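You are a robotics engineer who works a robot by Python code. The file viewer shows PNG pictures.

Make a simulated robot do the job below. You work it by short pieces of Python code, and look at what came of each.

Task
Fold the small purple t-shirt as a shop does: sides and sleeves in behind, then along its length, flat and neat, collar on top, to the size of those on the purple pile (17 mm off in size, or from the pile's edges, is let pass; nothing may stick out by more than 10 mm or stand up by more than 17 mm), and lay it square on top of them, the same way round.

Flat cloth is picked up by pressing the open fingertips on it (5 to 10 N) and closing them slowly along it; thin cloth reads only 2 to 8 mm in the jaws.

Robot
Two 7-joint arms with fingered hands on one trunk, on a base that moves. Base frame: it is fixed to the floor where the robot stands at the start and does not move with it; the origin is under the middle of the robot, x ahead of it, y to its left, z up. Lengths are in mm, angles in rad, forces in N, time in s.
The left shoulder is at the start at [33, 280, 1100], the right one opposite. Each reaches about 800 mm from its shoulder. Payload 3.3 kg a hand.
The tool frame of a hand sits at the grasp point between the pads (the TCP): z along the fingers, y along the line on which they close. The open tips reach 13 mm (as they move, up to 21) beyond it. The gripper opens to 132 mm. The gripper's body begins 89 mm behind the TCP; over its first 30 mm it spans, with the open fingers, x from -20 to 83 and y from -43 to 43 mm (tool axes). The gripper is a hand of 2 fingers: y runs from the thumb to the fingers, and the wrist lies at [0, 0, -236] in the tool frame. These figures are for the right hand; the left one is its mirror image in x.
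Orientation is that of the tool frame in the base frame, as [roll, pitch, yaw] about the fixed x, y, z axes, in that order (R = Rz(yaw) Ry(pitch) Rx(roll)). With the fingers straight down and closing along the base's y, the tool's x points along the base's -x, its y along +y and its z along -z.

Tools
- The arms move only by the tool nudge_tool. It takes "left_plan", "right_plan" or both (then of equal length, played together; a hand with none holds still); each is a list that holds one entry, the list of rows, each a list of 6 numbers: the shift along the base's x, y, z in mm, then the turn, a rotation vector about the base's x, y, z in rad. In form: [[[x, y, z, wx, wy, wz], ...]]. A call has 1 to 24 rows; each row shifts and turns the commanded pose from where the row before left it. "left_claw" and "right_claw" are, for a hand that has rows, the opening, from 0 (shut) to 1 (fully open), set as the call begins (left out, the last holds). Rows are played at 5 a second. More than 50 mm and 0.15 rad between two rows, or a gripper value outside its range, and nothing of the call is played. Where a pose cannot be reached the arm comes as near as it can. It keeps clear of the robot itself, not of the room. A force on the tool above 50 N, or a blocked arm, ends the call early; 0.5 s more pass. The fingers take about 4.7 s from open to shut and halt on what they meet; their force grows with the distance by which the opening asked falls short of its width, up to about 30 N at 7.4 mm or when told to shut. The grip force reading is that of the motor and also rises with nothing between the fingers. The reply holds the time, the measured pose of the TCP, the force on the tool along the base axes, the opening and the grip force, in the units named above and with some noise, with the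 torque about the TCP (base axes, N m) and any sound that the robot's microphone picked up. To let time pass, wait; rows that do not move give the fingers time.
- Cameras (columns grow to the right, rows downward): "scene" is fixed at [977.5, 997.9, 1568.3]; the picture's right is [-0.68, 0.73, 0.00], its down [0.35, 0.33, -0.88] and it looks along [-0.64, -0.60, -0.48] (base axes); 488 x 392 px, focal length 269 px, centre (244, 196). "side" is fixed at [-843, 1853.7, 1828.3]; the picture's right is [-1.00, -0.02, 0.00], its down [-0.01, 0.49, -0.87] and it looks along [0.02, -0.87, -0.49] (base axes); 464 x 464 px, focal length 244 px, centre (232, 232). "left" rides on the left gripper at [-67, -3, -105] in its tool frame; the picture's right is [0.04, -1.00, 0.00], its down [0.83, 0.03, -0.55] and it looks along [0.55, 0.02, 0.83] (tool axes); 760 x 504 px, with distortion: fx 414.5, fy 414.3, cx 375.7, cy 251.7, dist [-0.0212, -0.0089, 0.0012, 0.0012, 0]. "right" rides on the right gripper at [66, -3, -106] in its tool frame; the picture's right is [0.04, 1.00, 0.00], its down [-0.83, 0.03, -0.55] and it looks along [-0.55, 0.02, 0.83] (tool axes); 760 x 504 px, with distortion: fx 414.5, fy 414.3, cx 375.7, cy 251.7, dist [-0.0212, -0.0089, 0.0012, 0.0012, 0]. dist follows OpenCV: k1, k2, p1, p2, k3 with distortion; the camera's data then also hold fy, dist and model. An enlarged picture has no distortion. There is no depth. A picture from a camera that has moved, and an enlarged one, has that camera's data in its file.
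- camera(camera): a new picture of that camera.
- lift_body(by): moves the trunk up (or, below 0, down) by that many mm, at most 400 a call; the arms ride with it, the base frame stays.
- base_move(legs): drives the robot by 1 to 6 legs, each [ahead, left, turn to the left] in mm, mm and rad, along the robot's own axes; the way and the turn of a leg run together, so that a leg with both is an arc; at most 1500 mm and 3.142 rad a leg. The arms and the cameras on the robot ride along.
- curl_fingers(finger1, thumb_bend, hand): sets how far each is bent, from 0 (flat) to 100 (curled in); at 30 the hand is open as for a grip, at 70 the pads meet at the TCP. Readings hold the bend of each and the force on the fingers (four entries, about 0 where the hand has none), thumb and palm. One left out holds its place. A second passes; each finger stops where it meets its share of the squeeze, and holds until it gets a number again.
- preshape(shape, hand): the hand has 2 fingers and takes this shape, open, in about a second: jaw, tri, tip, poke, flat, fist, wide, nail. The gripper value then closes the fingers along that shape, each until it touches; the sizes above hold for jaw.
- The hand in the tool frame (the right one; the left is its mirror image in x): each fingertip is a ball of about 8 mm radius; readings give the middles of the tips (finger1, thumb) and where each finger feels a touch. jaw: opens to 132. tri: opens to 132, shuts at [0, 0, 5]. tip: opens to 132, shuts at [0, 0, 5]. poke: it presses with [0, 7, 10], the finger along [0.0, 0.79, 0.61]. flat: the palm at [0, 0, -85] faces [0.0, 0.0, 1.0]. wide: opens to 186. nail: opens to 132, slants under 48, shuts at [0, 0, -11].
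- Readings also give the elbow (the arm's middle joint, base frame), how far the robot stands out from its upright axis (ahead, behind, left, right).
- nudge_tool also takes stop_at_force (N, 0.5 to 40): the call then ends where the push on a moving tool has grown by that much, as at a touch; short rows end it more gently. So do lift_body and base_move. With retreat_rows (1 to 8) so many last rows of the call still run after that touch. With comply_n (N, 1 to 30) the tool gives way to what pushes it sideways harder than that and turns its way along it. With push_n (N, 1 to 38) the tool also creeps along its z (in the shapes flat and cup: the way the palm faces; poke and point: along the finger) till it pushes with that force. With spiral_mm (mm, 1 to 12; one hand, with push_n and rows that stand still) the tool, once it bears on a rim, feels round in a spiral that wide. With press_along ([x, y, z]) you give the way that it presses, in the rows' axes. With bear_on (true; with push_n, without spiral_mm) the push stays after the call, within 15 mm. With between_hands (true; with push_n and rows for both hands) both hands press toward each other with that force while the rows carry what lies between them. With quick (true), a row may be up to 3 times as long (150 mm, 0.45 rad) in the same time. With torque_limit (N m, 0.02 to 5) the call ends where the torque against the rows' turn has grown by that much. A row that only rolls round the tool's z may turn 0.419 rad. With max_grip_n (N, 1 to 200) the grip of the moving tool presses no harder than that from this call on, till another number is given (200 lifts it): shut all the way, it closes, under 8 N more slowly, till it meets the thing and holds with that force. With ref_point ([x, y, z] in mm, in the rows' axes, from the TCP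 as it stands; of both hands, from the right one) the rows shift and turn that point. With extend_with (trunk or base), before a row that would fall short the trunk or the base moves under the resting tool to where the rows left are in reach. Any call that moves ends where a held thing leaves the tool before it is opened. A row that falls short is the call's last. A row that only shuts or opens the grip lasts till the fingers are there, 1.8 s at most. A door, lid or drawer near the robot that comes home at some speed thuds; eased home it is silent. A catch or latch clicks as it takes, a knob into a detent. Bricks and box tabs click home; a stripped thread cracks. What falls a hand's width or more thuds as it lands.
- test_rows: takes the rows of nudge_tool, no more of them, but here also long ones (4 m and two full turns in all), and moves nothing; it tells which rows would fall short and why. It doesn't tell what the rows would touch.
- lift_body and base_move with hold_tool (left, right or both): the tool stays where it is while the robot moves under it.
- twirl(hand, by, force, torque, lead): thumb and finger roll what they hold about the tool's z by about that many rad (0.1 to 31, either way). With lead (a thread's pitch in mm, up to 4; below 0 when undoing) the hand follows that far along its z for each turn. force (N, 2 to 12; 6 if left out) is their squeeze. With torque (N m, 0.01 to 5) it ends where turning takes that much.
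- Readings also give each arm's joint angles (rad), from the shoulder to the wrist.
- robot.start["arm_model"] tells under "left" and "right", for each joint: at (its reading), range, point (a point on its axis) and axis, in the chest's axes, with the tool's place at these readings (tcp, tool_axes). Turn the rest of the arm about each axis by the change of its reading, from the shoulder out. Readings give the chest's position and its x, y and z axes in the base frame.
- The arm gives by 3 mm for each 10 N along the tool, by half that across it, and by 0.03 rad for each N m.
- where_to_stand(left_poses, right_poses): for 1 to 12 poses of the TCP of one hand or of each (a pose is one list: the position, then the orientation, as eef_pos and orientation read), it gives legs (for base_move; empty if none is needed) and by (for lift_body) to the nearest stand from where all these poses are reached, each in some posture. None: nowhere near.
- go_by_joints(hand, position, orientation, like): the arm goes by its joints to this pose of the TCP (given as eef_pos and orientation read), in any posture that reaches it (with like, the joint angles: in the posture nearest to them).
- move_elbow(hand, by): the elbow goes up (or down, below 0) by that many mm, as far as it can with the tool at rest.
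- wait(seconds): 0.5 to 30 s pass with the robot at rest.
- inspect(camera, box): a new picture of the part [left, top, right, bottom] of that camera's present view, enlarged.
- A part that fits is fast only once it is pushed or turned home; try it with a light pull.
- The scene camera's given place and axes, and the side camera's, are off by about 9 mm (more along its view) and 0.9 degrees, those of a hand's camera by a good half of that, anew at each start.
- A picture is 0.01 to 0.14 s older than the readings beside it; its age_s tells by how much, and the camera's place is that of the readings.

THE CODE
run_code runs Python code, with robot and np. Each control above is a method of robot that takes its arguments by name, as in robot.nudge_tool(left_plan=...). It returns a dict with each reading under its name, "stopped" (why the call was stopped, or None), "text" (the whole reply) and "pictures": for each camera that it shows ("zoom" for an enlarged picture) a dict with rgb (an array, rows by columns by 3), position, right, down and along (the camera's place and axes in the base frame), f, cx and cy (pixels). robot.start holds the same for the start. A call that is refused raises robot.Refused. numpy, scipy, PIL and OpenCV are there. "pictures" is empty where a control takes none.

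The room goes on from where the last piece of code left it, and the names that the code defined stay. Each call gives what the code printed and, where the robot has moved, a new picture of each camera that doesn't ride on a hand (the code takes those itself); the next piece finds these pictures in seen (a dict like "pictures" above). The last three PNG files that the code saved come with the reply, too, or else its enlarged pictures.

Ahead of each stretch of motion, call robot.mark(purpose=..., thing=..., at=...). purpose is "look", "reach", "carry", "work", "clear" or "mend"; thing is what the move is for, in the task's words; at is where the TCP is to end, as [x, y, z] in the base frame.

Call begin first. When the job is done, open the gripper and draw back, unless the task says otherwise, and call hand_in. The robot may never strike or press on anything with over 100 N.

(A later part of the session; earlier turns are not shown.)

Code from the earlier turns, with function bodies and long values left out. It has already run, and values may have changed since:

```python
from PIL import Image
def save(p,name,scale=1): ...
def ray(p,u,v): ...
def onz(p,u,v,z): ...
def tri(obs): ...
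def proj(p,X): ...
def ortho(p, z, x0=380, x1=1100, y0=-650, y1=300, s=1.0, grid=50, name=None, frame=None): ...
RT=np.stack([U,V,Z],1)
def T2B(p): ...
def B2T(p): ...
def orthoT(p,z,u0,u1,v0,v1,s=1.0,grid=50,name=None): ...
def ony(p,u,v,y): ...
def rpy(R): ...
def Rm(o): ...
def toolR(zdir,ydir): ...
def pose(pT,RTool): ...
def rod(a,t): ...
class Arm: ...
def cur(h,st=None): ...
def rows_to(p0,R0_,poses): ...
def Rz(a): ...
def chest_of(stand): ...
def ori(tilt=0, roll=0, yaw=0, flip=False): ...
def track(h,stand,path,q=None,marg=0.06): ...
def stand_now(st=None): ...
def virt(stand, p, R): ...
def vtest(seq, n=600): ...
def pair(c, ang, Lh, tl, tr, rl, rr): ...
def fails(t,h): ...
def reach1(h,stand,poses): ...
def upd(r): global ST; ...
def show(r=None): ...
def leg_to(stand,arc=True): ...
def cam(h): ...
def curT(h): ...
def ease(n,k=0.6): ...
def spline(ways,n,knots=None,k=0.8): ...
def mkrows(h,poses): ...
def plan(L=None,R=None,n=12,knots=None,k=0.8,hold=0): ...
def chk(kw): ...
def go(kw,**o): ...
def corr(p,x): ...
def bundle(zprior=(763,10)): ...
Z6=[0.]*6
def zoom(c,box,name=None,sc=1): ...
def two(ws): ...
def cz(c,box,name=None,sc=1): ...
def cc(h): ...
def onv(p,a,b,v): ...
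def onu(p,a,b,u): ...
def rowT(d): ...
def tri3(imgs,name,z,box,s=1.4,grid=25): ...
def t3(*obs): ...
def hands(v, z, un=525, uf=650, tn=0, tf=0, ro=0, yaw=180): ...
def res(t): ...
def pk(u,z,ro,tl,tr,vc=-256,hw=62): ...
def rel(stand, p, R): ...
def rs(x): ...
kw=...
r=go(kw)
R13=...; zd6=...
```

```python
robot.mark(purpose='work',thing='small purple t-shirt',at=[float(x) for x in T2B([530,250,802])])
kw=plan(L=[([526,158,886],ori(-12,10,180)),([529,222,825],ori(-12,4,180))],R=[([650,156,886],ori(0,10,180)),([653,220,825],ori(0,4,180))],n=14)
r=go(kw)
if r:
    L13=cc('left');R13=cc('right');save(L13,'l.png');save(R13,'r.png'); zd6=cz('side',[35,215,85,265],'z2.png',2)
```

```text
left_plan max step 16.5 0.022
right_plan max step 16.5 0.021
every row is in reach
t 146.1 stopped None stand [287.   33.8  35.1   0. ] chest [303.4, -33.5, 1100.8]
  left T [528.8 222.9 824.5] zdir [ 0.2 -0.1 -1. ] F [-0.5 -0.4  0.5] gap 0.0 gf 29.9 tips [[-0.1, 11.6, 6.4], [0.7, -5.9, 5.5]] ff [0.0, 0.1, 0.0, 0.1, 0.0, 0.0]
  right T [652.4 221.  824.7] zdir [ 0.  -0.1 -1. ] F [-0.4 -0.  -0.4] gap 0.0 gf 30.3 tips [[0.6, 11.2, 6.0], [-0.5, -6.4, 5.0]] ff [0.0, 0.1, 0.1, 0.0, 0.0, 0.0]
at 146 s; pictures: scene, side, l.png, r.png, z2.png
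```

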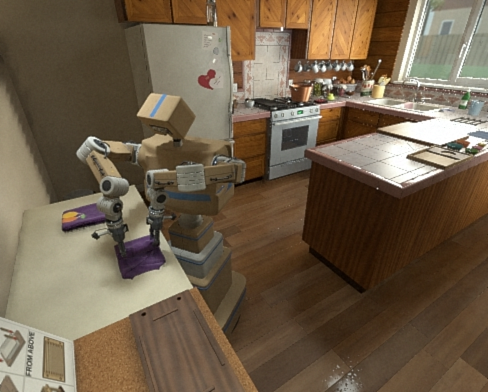

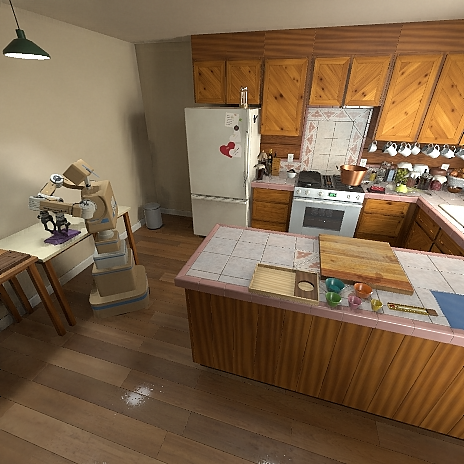

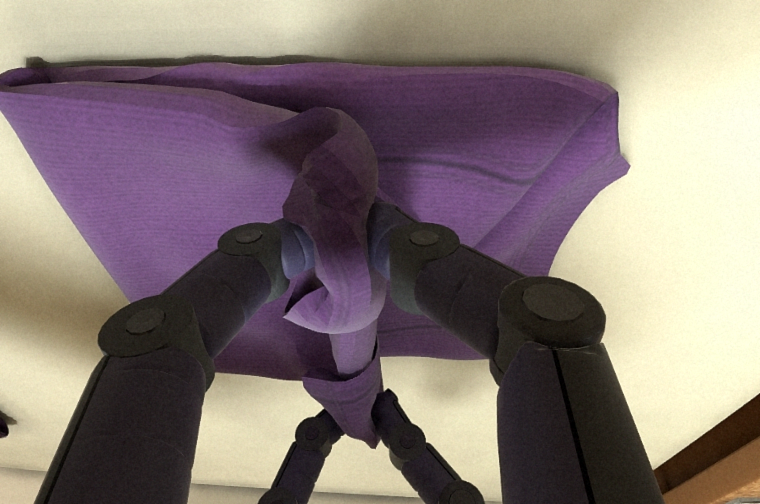

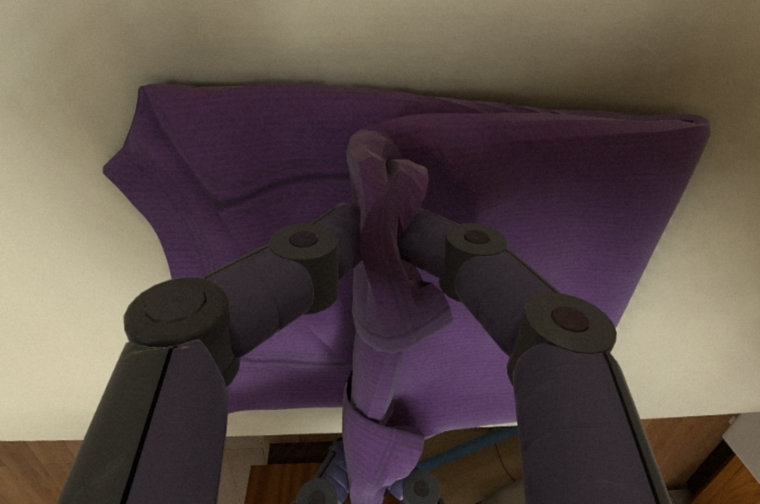

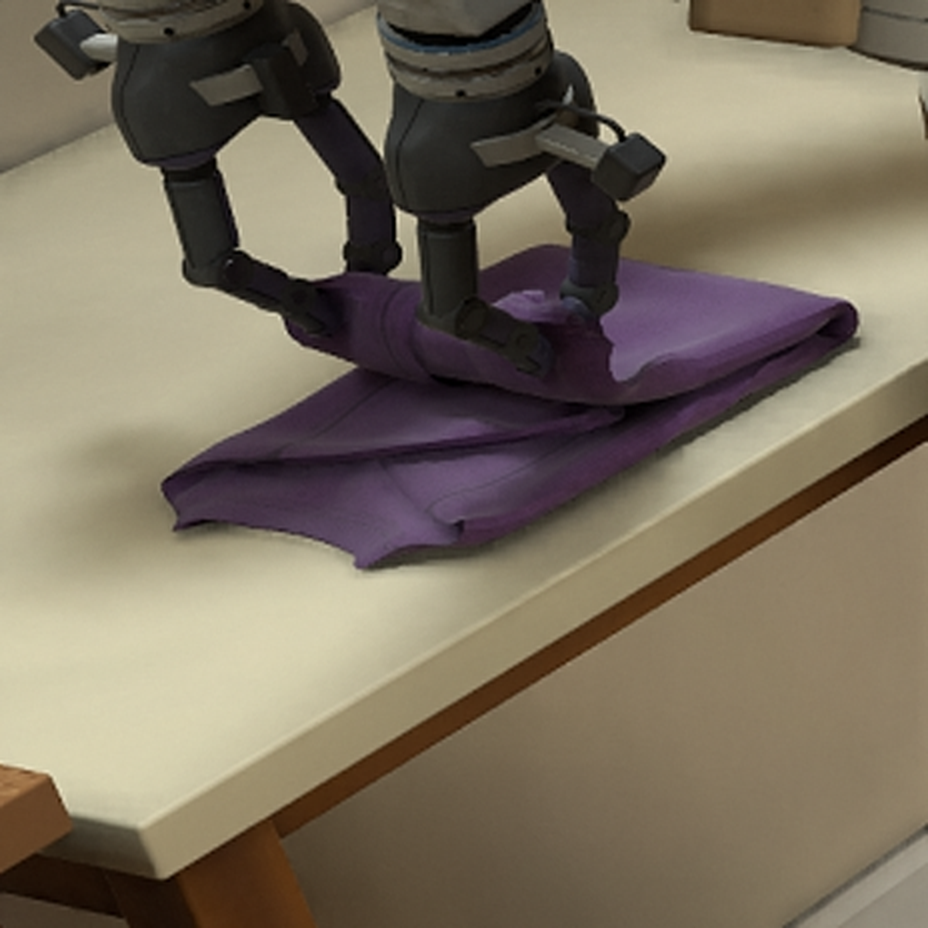

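```python
for px in [(858,322),(845,300),(850,338),(750,360),(680,395),(630,398)]: print(px,onu(zd6,px[0]/2,px[1]/2,497))
for px in [(555,244),(568,248)]: print(px,onu(zd6,px[0]/2,px[1]/2,675))
print('far crest by right cam',onu(R13,710,125,675),onu(R13,700,118,676), t3((R13,709,127),(zd6,562/2,247/2)))
print('near crest', t3((L13,0,80),(zd6,857/2,315/2)))
print('tips',B2T(onz(L13,630,167,766)),B2T(onz(R13,103,170,767)))
```

```text
(858, 322) [497.   95.7 772.8]
(845, 300) [497.   98.7 786.3]
(850, 338) [497.  102.5 767.6]
(750, 360) [497.  155.5 784. ]
(680, 395) [497.  194.3 786.5]
(630, 398) [497.  217.7 797.7]
(555, 244) [675.   92.6 786.9]
(568, 248) [675.   87.  781.8]
far crest by right cam [675.   82.9 776.4] [676.   82.8 770. ] (array([676. ,  89.2, 783.1]), [0.2, 0.2])
near crest (array([503.7,  89.1, 772.6]), [0.5, 0.5])
tips [543.5 325.5 766. ] [649.4 325.7 767. ]
at 146 s; pictures: none, as the robot has not moved
```

```python
kw=plan(L=[([530,254,802],ori(-12,3,180))],R=[([654,254,802],ori(0,3,180))],n=8)
r=go(kw)
if r:
    L13=cc('left');R13=cc('right');save(L13,'l.png');save(R13,'r.png'); zd6=cz('side',[35,215,85,265],'z2.png',2)
```

```text
left_plan max step 6.8 0.004
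right_plan max step 7.1 0.003
every row is in reach
t 148.1 stopped None stand [287.   33.8  35.1   0. ] chest [303.4, -33.1, 1101.3]
  left T [529.6 254.  802.4] zdir [ 0.2 -0.  -1. ] F [-0.9 -0.5  0.8] gap 0.0 gf 29.8 tips [[-0.1, 11.6, 6.4], [0.7, -5.9, 5.5]] ff [0.0, 0.0, 0.0, 0.0, 0.0, 0.0]
  right T [654.6 253.9 802.1] zdir [-0.  -0.1 -1. ] F [-0.3  0.1 -0.4] gap 0.0 gf 30.2 tips [[0.6, 11.2, 6.0], [-0.5, -6.4, 5.0]] ff [0.1, 0.0, 0.0, 0.0, 0.1, 0.0]
at 148 s; pictures: scene, side, l.png, r.png, z2.png
```

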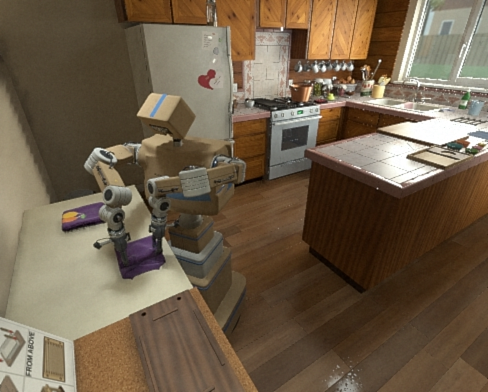

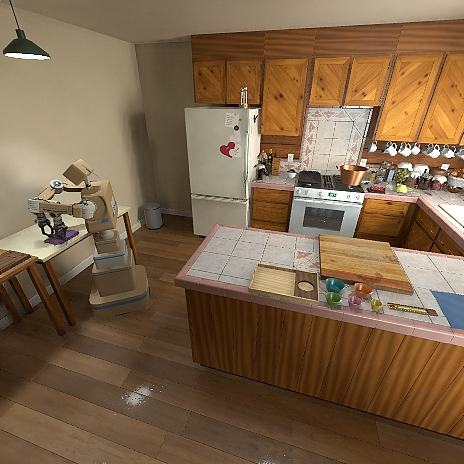

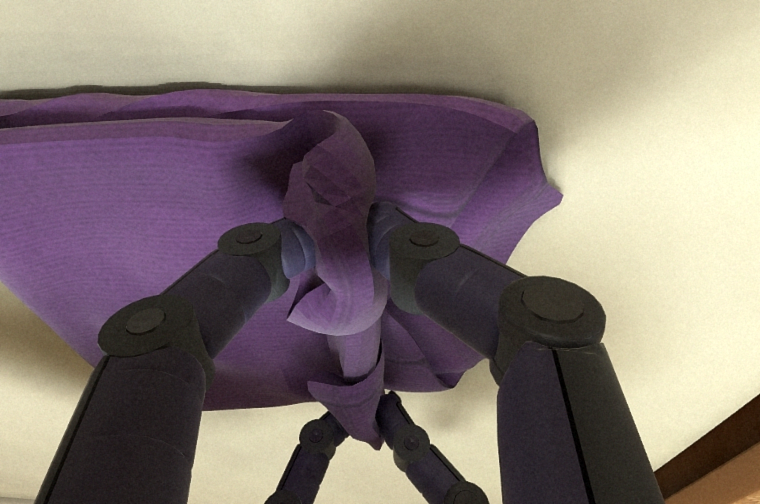

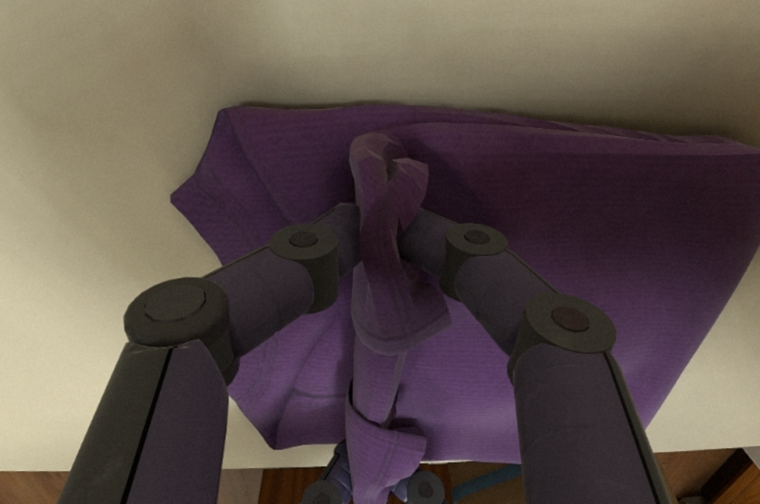

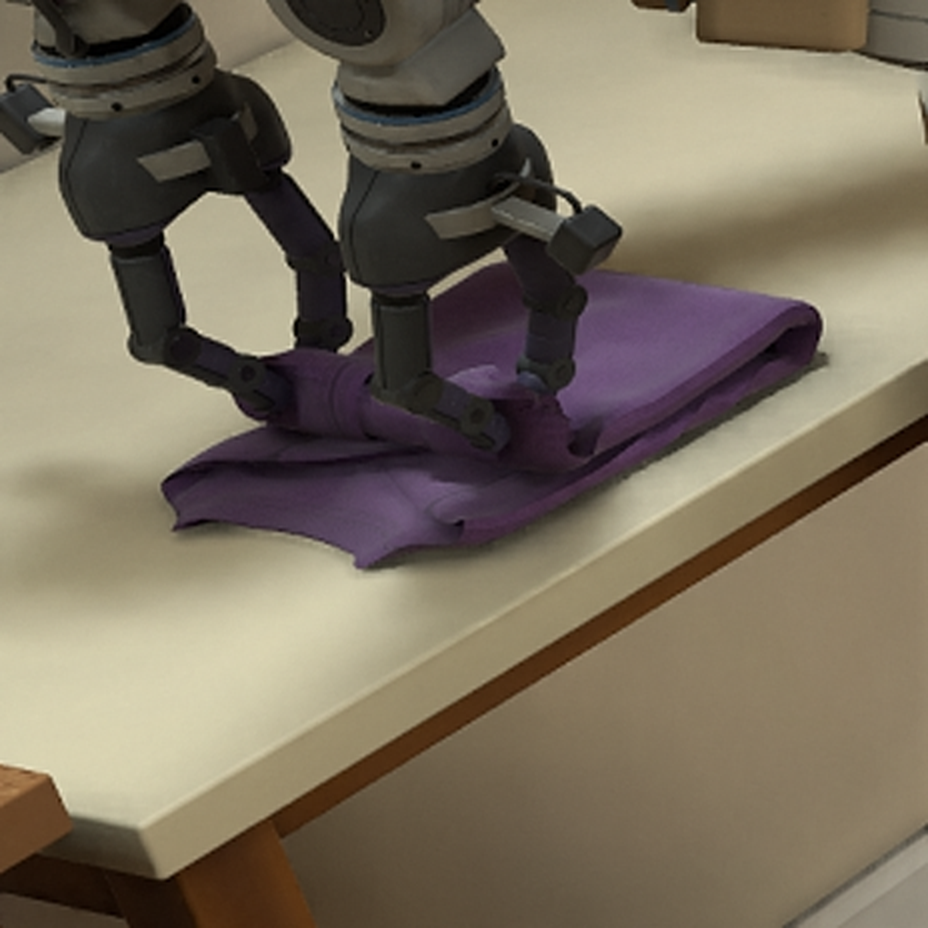

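```python
robot.mark(purpose='work',thing='small purple t-shirt',at=[float(x) for x in T2B([531,335,812])])
kw=plan(L=[([530,272,808],ori(-12,-13,180)),([531,335,812],ori(-12,-22,180))],R=[([654,272,808],ori(0,-13,180)),([655,335,812],ori(0,-22,180))],n=17,knots=[0,0.42,1],k=0.4)
r=go(kw,left_claw=48/132,right_claw=48/132)
if r:
    L13=cc('left');R13=cc('right');save(L13,'l.png');save(R13,'r.png'); zd6=cz('side',[35,215,85,265],'z2.png',2)
```

```text
left_plan max step 7.6 0.042
right_plan max step 7.6 0.043
every row is in reach
t 151.9 stopped None stand [287.   33.8  35.1   0. ] chest [303.6, -33.4, 1099.9]
  left T [531.  334.5 812.1] zdir [ 0.2  0.4 -0.9] F [-0.4  0.4 -0.4] gap 49.3 gf 0.0 tips [[0.1, 32.4, 5.2], [-0.7, -32.8, 5.0]] ff [0.0, 0.0, 0.0, 0.1, 0.1, 0.0]
  right T [654.4 334.2 812. ] zdir [-0.   0.4 -0.9] F [-0.7  0.  -0.5] gap 49.0 gf 0.0 tips [[0.0, 33.3, 5.6], [-0.3, -33.0, 5.4]] ff [0.0, 0.0, 0.0, 0.1, 0.1, 0.0]
at 152 s; pictures: scene, side, l.png, r.png, z2.png
```

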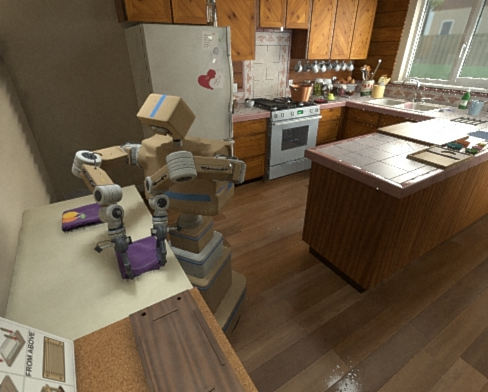

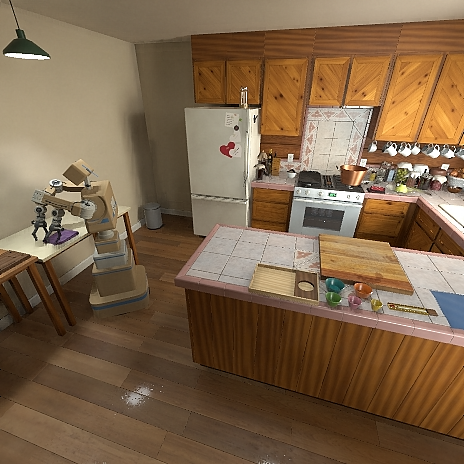

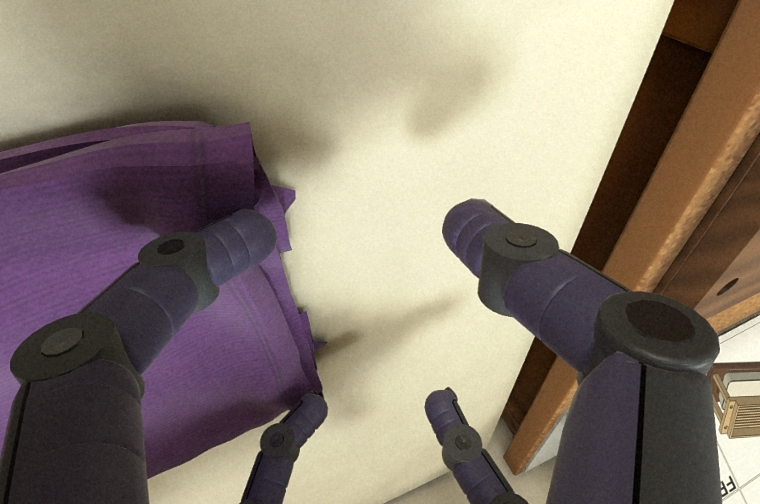

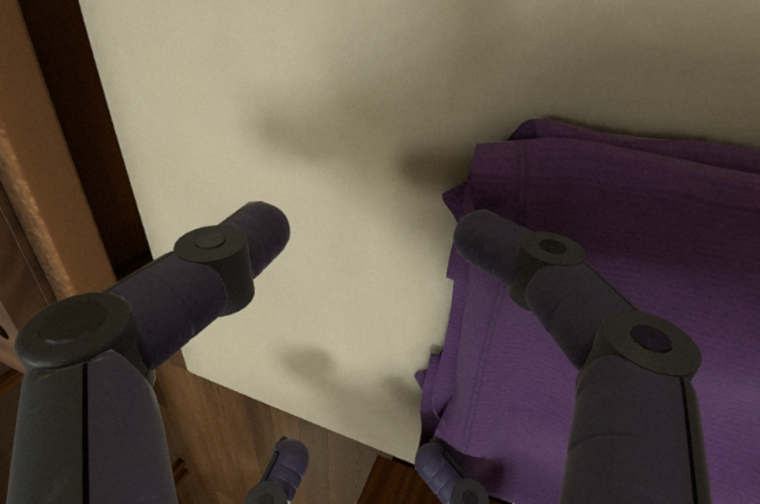

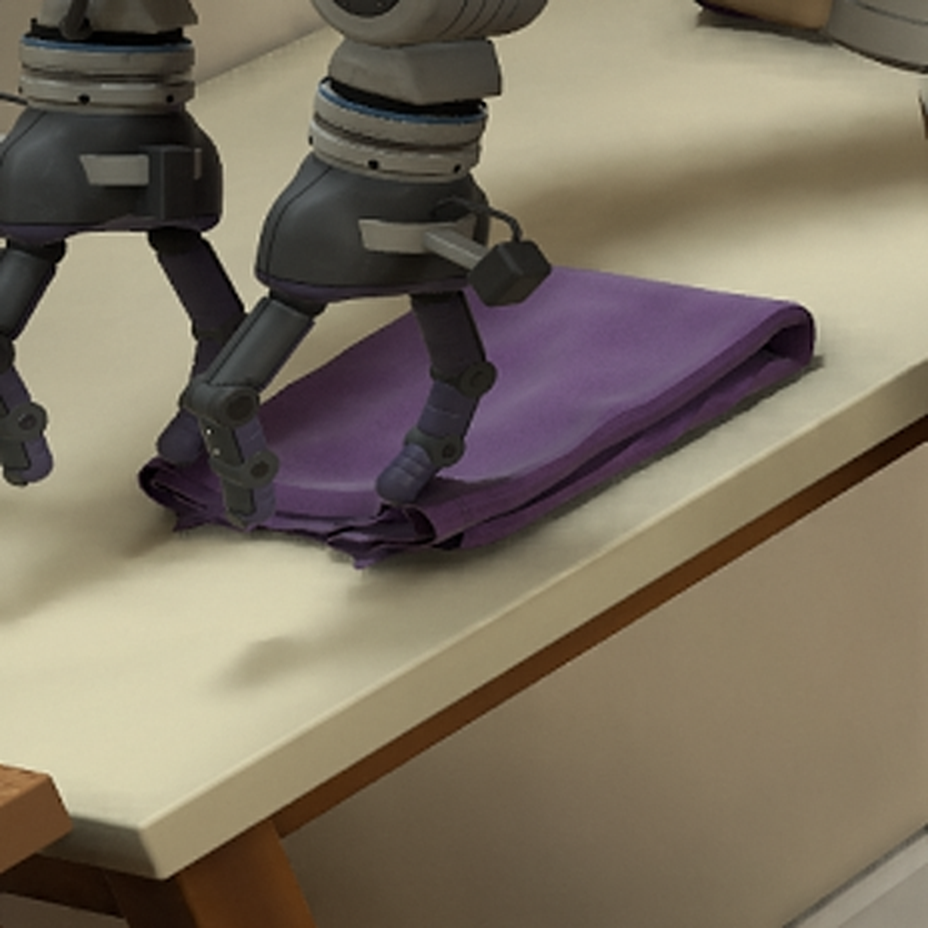

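```python
S15=cz('scene',[105,225,180,293],'z1.png',2)
print('near hem corner',t3((L13,249,123),(zd6,434/2,540/2)),'far hem corner',t3((R13,476,145),(zd6,142/2,478/2)))
print('flapA corner',t3((L13,291,249),(R13,430,348)),'flapB corner',t3((L13,305,312),(R13,447,277)))
print('tips',B2T(onz(L13,296,191,766)),B2T(onz(R13,443,195,767)))
for px in [(815,325),(800,303),(812,360),(700,365),(600,420),(520,475)]: print(px,onu(zd6,px[0]/2,px[1]/2,498))
ims=[orthoT(p,z,470,720,180,360,s=3,grid=10) for p,z in((L13,786),(R13,786))]
im=Image.new('RGB',(ims[0].width*2,ims[0].height))
for k,i in enumerate(ims): im.paste(i,(k*ims[0].width,0))
im.save('o1.png')
```

```text
near hem corner (array([507.9, 316.2, 778.2]), [0.9, 0.9]) far hem corner (array([675.8, 313.1, 779.9]), [0.3, 0.3])
flapA corner (array([570.7, 319.2, 767.8]), [0.4, 0.4]) flapB corner (array([614.4, 317.4, 767.9]), [0.1, 0.1])
tips [544.1 326.3 766. ] [650.6 324.  767. ]
(815, 325) [498.  117.1 782.2]
(800, 303) [498.  120.9 796.1]
(812, 360) [498.  124.4 767.1]
(700, 365) [498.  179.3 794. ]
(600, 420) [498. 234. 795.]
(520, 475) [498.  277.8 791.2]
at 152 s; pictures: z1.png, o1.png
```

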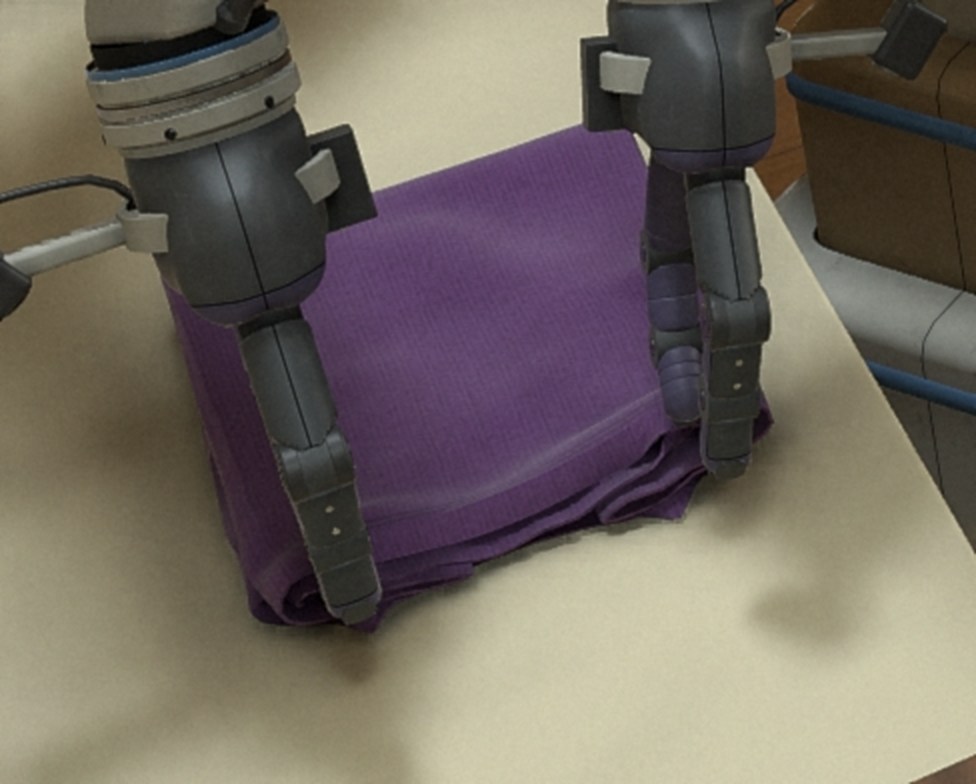

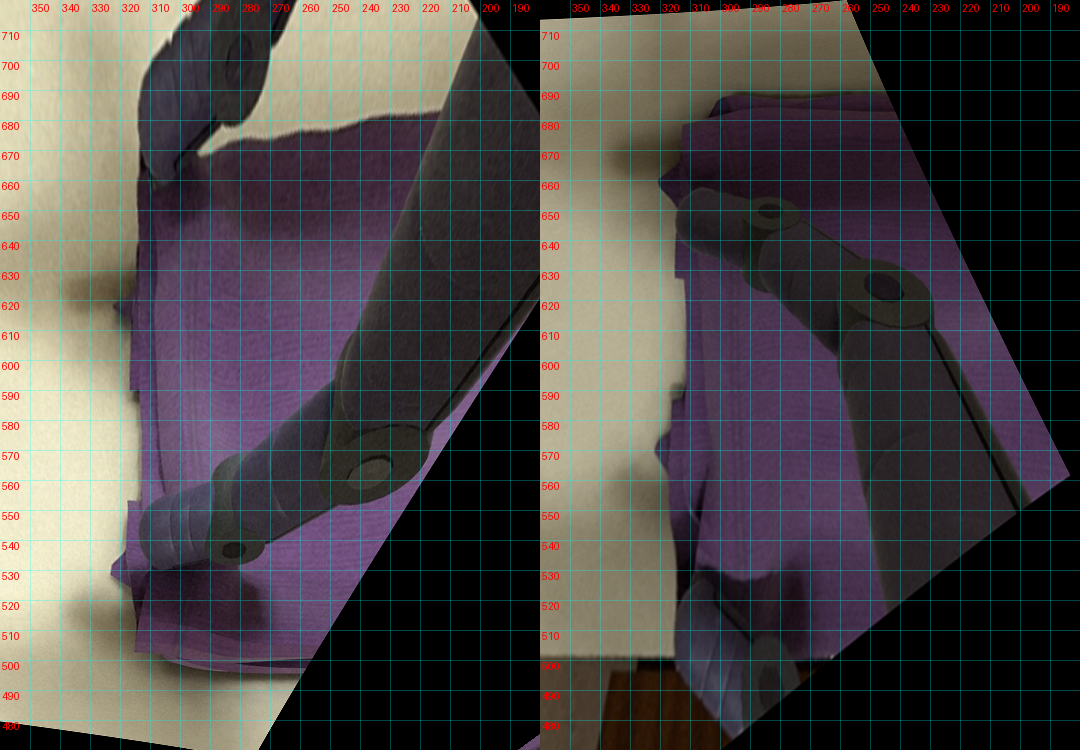

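```python
def slide_pose(f,c0,c1,hw=56,z=780,tl0=-12,tl1=-20,tr1=8,a=90):
    c=np.array(c0)*(1-f)+np.array(c1)*f; yaw=180-a*f; d=np.array([np.cos(np.radians(yaw)),np.sin(np.radians(yaw))])
    return ([*(c+d*hw),z],ori(tl0+(tl1-tl0)*f,0,yaw)),([*(c-d*hw),z],ori(tr1*f,0,yaw))
S=stand_now(); print(S)
for S in [stand_now(),(250,60,25,0),(230,80,20,0)]:
  for c1 in ((504,200),(504,225),(504,250)):
    seq=[(S,*slide_pose(0,(591,206),c1,z=830))]+[(S,*slide_pose(f,(591,206),c1,tl1=-12,tr1=0)) for f in np.linspace(0,1,7)]
    print(np.round(S),c1,res(vtest(seq)))
print('edge grip')
for ur in (-60,-20,20,60):
  out=[]
  for ro in (-90,-80,-70):
    S=(ur,215,0,0)
    seq=[(S,*pk(ur+380,850,-20,20,10,215,58)),(S,*pk(390,830,-55,20,10,215,58)),(S,*pk(385,778,ro,20,10,215,58)),(S,*pk(438,778,ro,20,10,215,58)),(S,*pk(470,880,-60,20,10,215,58)),(S,*pk(480,1020,-20,20,10,215,58))]
    out.append(f'{ro}:'+res(vtest(seq)))
  print(ur,out)
```

```text
(np.float64(287.0216585949384), np.float64(33.83973252569569), np.float64(35.05352282957882), 0)
[287.  34.  35.   0.] (504, 200) ok
[287.  34.  35.   0.] (504, 225) ok
[287.  34.  35.   0.] (504, 250) ok
[250  60  25   0] (504, 200) ok
[250  60  25   0] (504, 225) ok
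[250  60  25   0] (504, 250) ok
[230  80  20   0] (504, 200) ok
[230  80  20   0] (504, 225) ok
[230  80  20   0] (504, 250) ok
edge grip
-60 ['-90:L[5, 6]R[3, 4, 5]', '-80:L[4, 5, 6]R[3, 4, 5]', '-70:L[4, 5, 6]R[3, 4]']
-20 ['-90:L[3, 4, 5]R[2, 3, 4, 5]', '-80:L[3, 4, 5]R[2, 3, 4, 5]', '-70:L[3, 4]R[2, 3, 4, 5]']
20 ['-90:L[2, 3, 4, 5]R[2, 3, 4, 5]', '-80:L[2, 3, 4, 5]R[2, 3, 4, 5]', '-70:L[2, 3, 4, 5]R[2, 3, 4, 5]']
60 ['-90:L[2, 3, 4, 5]R[2, 3, 4, 5]', '-80:L[2, 3, 4, 5]R[2, 3, 4, 5]', '-70:L[2, 3, 4, 5]R[2, 3, 4, 5]']
at 152 s; pictures: scene, side
```

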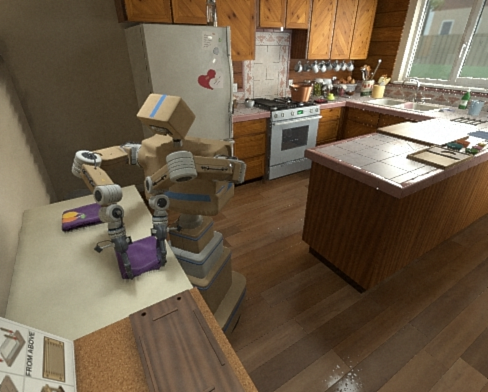

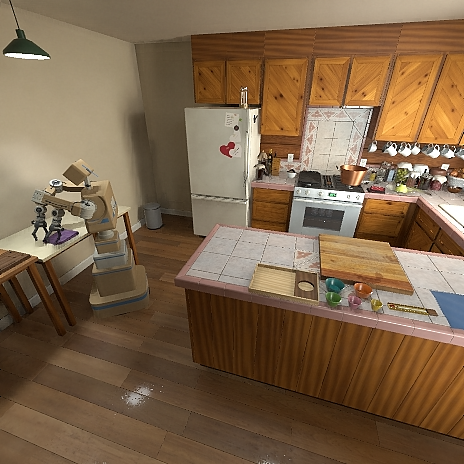

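```python
S=(-60,215,0,0)
seq=[(S,*pk(320,850,-20,20,10,215,58)),(S,*pk(390,830,-55,20,10,215,58)),(S,*pk(385,778,-80,20,10,215,58)),(S,*pk(438,778,-80,20,10,215,58))]
print(vtest(seq))
for lift in (0,-100,-200):
 for ur in (-180,-120,-60):
  for tl,tr in ((20,15),(32,32)):
    out=[]
    for ro in (-85,-70,-55):
        S=(ur,215,0,lift)
        seq=[(S,*pk(ur+420,850,-20,tl,tr,215,58)),(S,*pk(390,830,-50,tl,tr,215,58)),(S,*pk(390,780,ro,tl,tr,215,58)),(S,*pk(438,778,ro,tl,tr,215,58)),(S,*pk(470,880,-55,tl,tr,215,58))]
        out.append(f'{ro}:'+res(vtest(seq)))
    print(lift,ur,tl,out)
```

```text
left hand would fall short: row 4 (row 4: joint 3, 5 at its end (1 is at the shoulder); short by 10.0 mm and 0.0 rad; another posture of the arm reaches the last pose; with extend_with the robot looks for a place from which the rows are in reach)
right hand would fall short: row 3, 4 (row 3: the arm would meet the robot's body; short by 49.0 mm and 0.419 rad; another posture of the arm reaches the last pose; with extend_with the robot looks for a place from which the rows are in reach)
0 -180 20 ['-85:ok', '-70:ok', '-55:ok']
0 -180 32 ['-85:ok', '-70:ok', '-55:ok']
0 -120 20 ['-85:R[4, 5]', '-70:R[4]', '-55:ok']
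0 -120 32 ['-85:ok', '-70:ok', '-55:ok']
0 -60 20 ['-85:L[4, 5]R[3, 4, 5]', '-70:L[4, 5]R[3]', '-55:ok']
0 -60 32 ['-85:ok', '-70:ok', '-55:ok']
-100 -180 20 ['-85:R[3]', '-70:ok', '-55:ok']
-100 -180 32 ['-85:ok', '-70:ok', '-55:ok']
-100 -120 20 ['-85:L[4, 5]', '-70:ok', '-55:ok']
-100 -120 32 ['-85:ok', '-70:ok', '-55:ok']
-100 -60 20 ['-85:L[3, 4, 5]R[3, 4, 5]', '-70:L[3]R[3]', '-55:ok']
-100 -60 32 ['-85:ok', '-70:ok', '-55:ok']
-200 -180 20 ['-85:ok', '-70:ok', '-55:ok']
-200 -180 32 ['-85:ok', '-70:ok', '-55:ok']
-200 -120 20 ['-85:L[4]R[3]', '-70:ok', '-55:ok']
-200 -120 32 ['-85:ok', '-70:ok', '-55:ok']
-200 -60 20 ['-85:L[3, 4]R[3, 4]', '-70:R[3]', '-55:ok']
-200 -60 32 ['-85:L[3]R[3]', '-70:ok', '-55:ok']
at 152 s; pictures: scene, side
```

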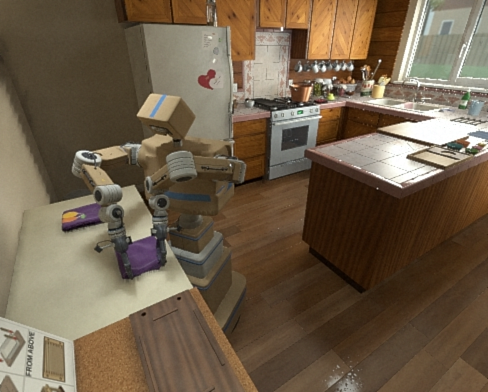

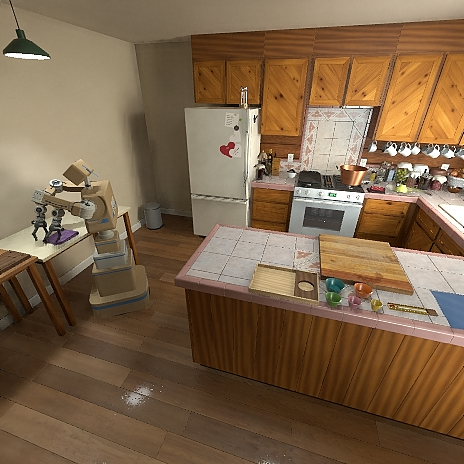

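```python
robot.mark(purpose='reach',thing='small purple t-shirt',at=[float(x) for x in T2B([534,206,782])])
kw=plan(L=[([531,322,830],ori(-12,-18,180)),([533,225,828],ori(-12,-3,180)),([534,206,808],ori(-12,0,180)),([534,206,789],ori(-12,0,180))],
        R=[([654,322,830],ori(0,-18,180)),([648,225,828],ori(0,-3,180)),([647,206,808],ori(0,0,180)),([647,206,789],ori(0,0,180))],n=15,knots=[0,0.15,0.62,0.83,1],k=0.6)
r=go(kw)
if r:
    r=upd(robot.nudge_tool(left_plan=[[Z6]*6],right_plan=[[Z6]*6],push_n=4,press_along=[0,0,-1])); show(r)
    L14=cc('left');R14=cc('right');save(L14,'l.png');save(R14,'r.png'); zd6=cz('side',[35,215,85,265],'z2.png',2)
```

```text
left_plan max step 21.9 0.054
right_plan max step 22.0 0.054
every row is in reach
t 155.4 stopped None stand [287.   33.8  35.1   0. ] chest [303.5, -33.9, 1100.0]
  left T [534.5 205.4 788.9] zdir [ 0.2  0.  -1. ] F [-0.9 -0.2  0.7] gap 49.3 gf 0.1 tips [[-0.2, 31.5, 4.9], [-0.7, -32.8, 5.0]] ff [0.0, 0.1, 0.1, 0.1, 0.1, 0.1]
  right T [647.8 206.  789. ] zdir [ 0. -0. -1.] F [-0.5  0.4  0.1] gap 49.0 gf 0.2 tips [[0.0, 33.3, 5.6], [-0.3, -33.0, 5.4]] ff [0.0, 0.0, 0.1, 0.0, 0.1, 0.0]
t 156.9 stopped None stand [287.   33.8  35.1   0. ] chest [303.2, -34.0, 1100.1]
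  left T [534.  205.6 784.6] zdir [ 0.2  0.  -1. ] F [-0.4 -0.8  2.3] gap 47.4 gf 0.1 tips [[0.2, 32.1, 5.8], [-0.7, -32.8, 5.0]] ff [0.0, 0.0, 0.0, 0.0, 0.1, 0.0]
  right T [647.1 206.1 783.2] zdir [ 0. -0. -1.] F [0.  0.  2.3] gap 48.4 gf 0.2 tips [[0.4, 32.3, 5.0], [-0.3, -33.0, 5.4]] ff [0.0, 0.0, 0.1, 0.1, 0.1, 0.1]
at 157 s; pictures: scene, side, l.png, r.png, z2.png
```

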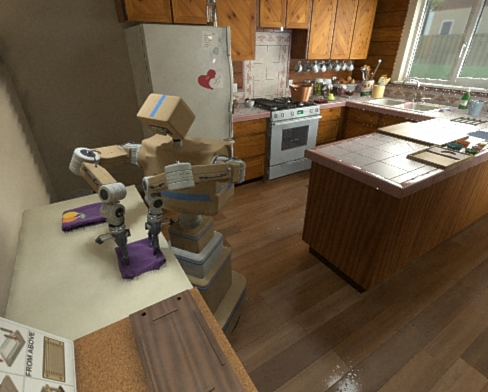

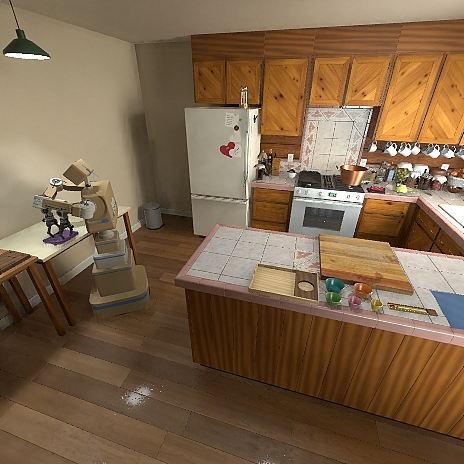

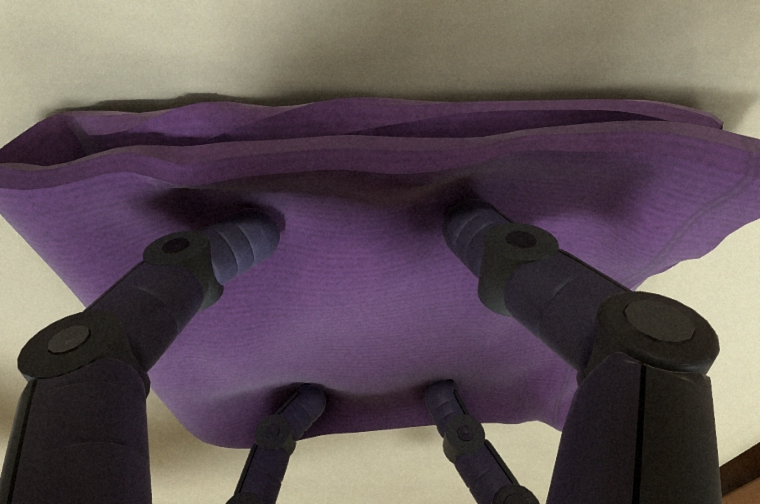

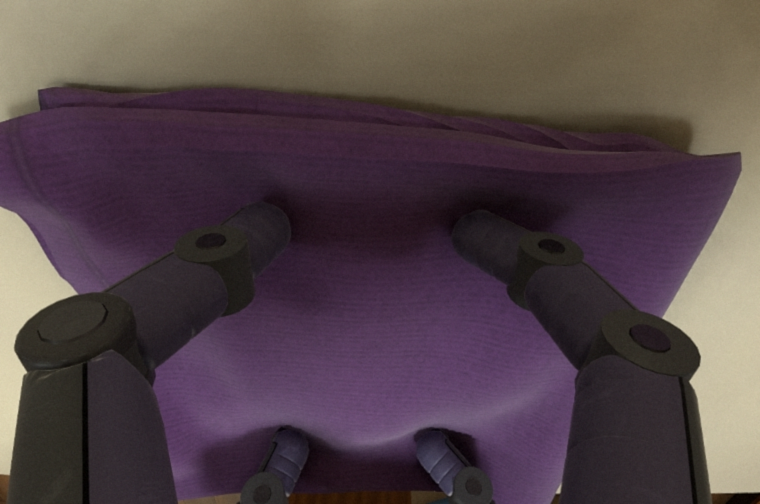

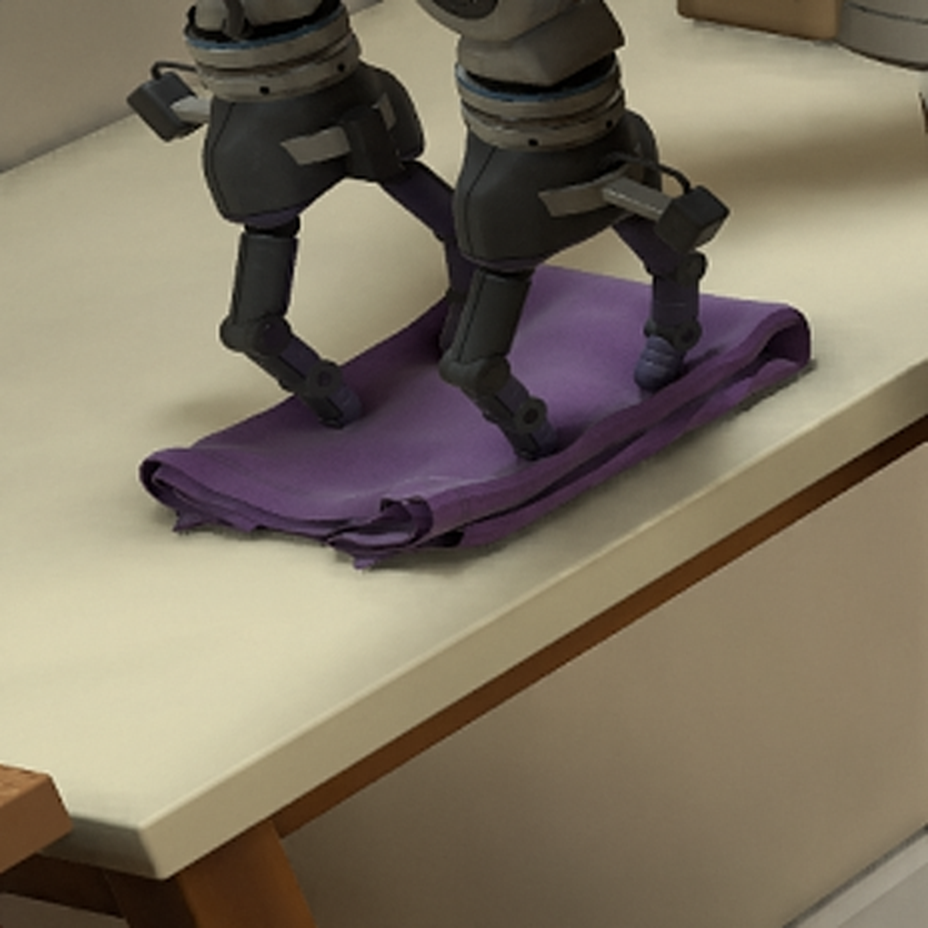

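```python
robot.mark(purpose='work',thing='small purple t-shirt',at=[float(x) for x in T2B([504,271,783])])
def slide_rows(f0,f1,n):
    fs=np.r_[f0,f0+(f1-f0)*ease(n,0.7)]; out={}
    for i,h in enumerate(('left','right')):
        ps=[]
        for f in fs:
            g=f*f*0.6+0.4*f; c=np.array([590.5,206])*(1-g)+np.array([504,215])*g
            p,R=slide_pose(f,c,c,hw=56.5,tl1=-12,tr1=0,a=89)[i]; ps.append((T2B(p),RT@R))
        out[h+'_plan']=[rows_to(*ps[0],ps[1:])]
    return out
r=go(slide_rows(0,0.33,8),push_n=3.5,press_along=[0,0,-1])
if r:
    L14=cc('left');R14=cc('right');save(L14,'l.png');save(R14,'r.png'); S16=cz('scene',[100,215,190,295],'z1.png',2)
```

```text
left_plan max step 5.4 0.088
right_plan max step 6.4 0.088
every row is in reach
t 159.0 stopped None stand [287.   33.8  35.1   0. ] chest [303.1, -33.8, 1100.1]
  left T [524.5 235.1 783.5] zdir [ 0.2 -0.1 -1. ] F [-0.6 -1.5  3.6] gap 45.3 gf 0.1 tips [[0.2, 32.1, 5.8], [0.9, -32.3, 5.0]] ff [0.0, 0.0, 0.1, 0.1, 0.0, 0.1]
  right T [623.5 180.9 783. ] zdir [ 0.  0. -1.] F [0.7 0.8 3. ] gap 48.0 gf 0.1 tips [[0.4, 32.3, 5.0], [-0.4, -32.2, 5.2]] ff [0.1, 0.0, 0.1, 0.0, 0.1, 0.0]
at 159 s; pictures: scene, side, l.png, r.png, z1.png
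```

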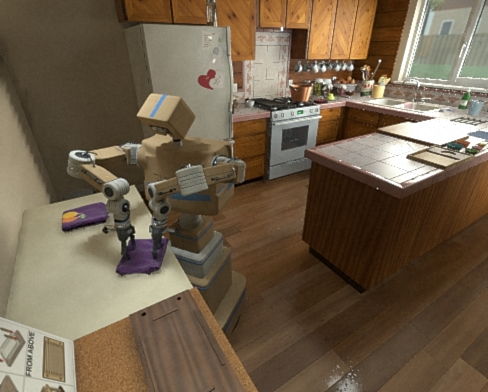

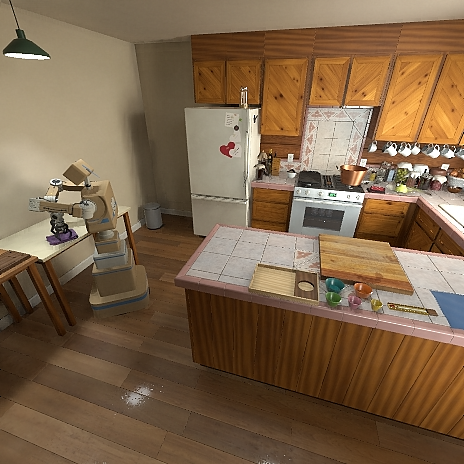

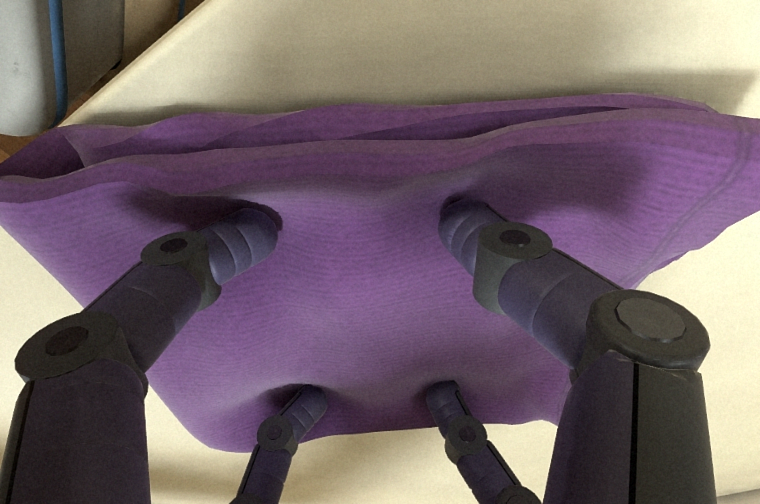

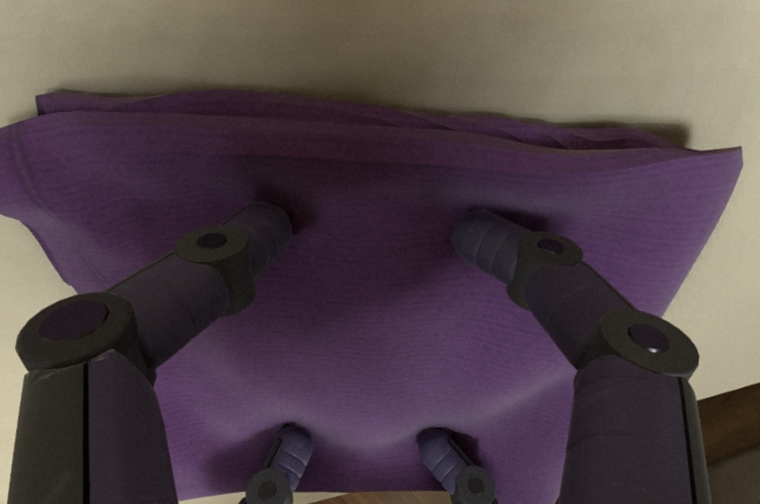

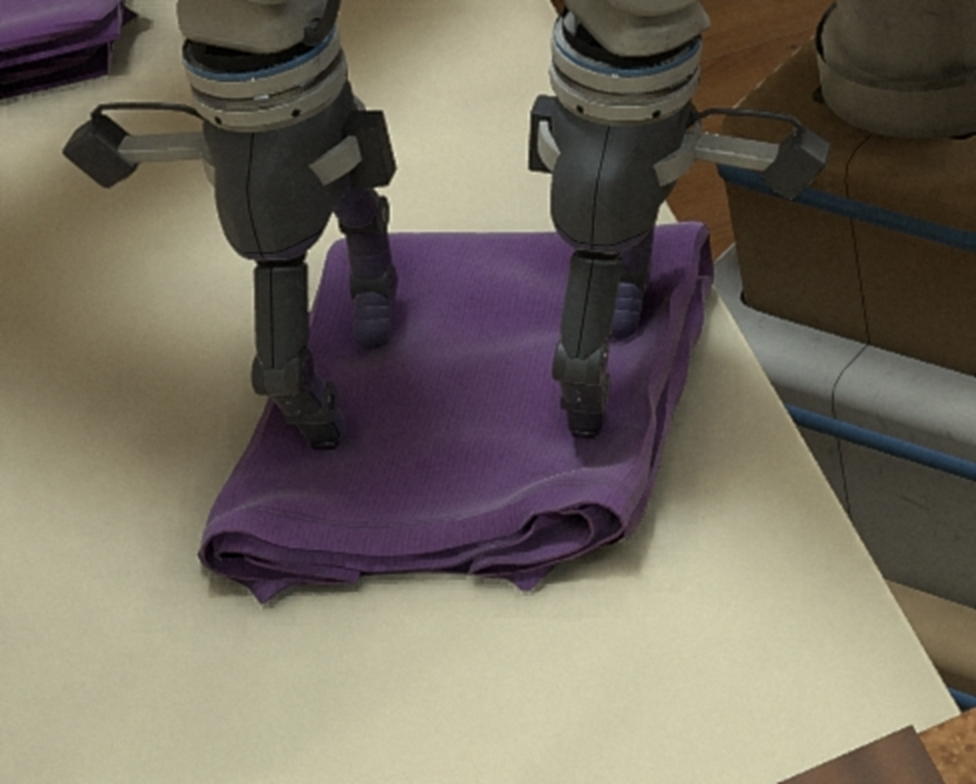

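```python
r=go(slide_rows(0.33,1.0,17),push_n=3.5,press_along=[0,0,-1])
if r:
    L14=cc('left');R14=cc('right');save(L14,'l.png');save(R14,'r.png'); S16=cz('scene',[110,215,200,295],'z1.png',2)
```

```text
left_plan max step 3.7 0.086
right_plan max step 10.3 0.086
every row is in reach
t 162.9 stopped None stand [287.   33.8  35.1   0. ] chest [303.1, -33.3, 1100.1]
  left T [502.8 271.3 782.2] zdir [ 0.  -0.2 -1. ] F [ 0.4 -0.5  3.9] gap 28.2 gf 0.8 tips [[-0.8, 19.8, 5.1], [0.1, -23.1, 5.0]] ff [0.0, 0.1, 0.0, 0.0, 0.0, 0.0]
  right T [505.6 159.2 782.8] zdir [ 0.  0. -1.] F [0.9 0.5 3.2] gap 49.0 gf 0.0 tips [[0.6, 33.1, 5.7], [-0.3, -33.1, 4.8]] ff [0.0, 0.0, 0.0, 0.0, 0.1, 0.0]
at 163 s; pictures: scene, side, l.png, r.png, z1.png
```

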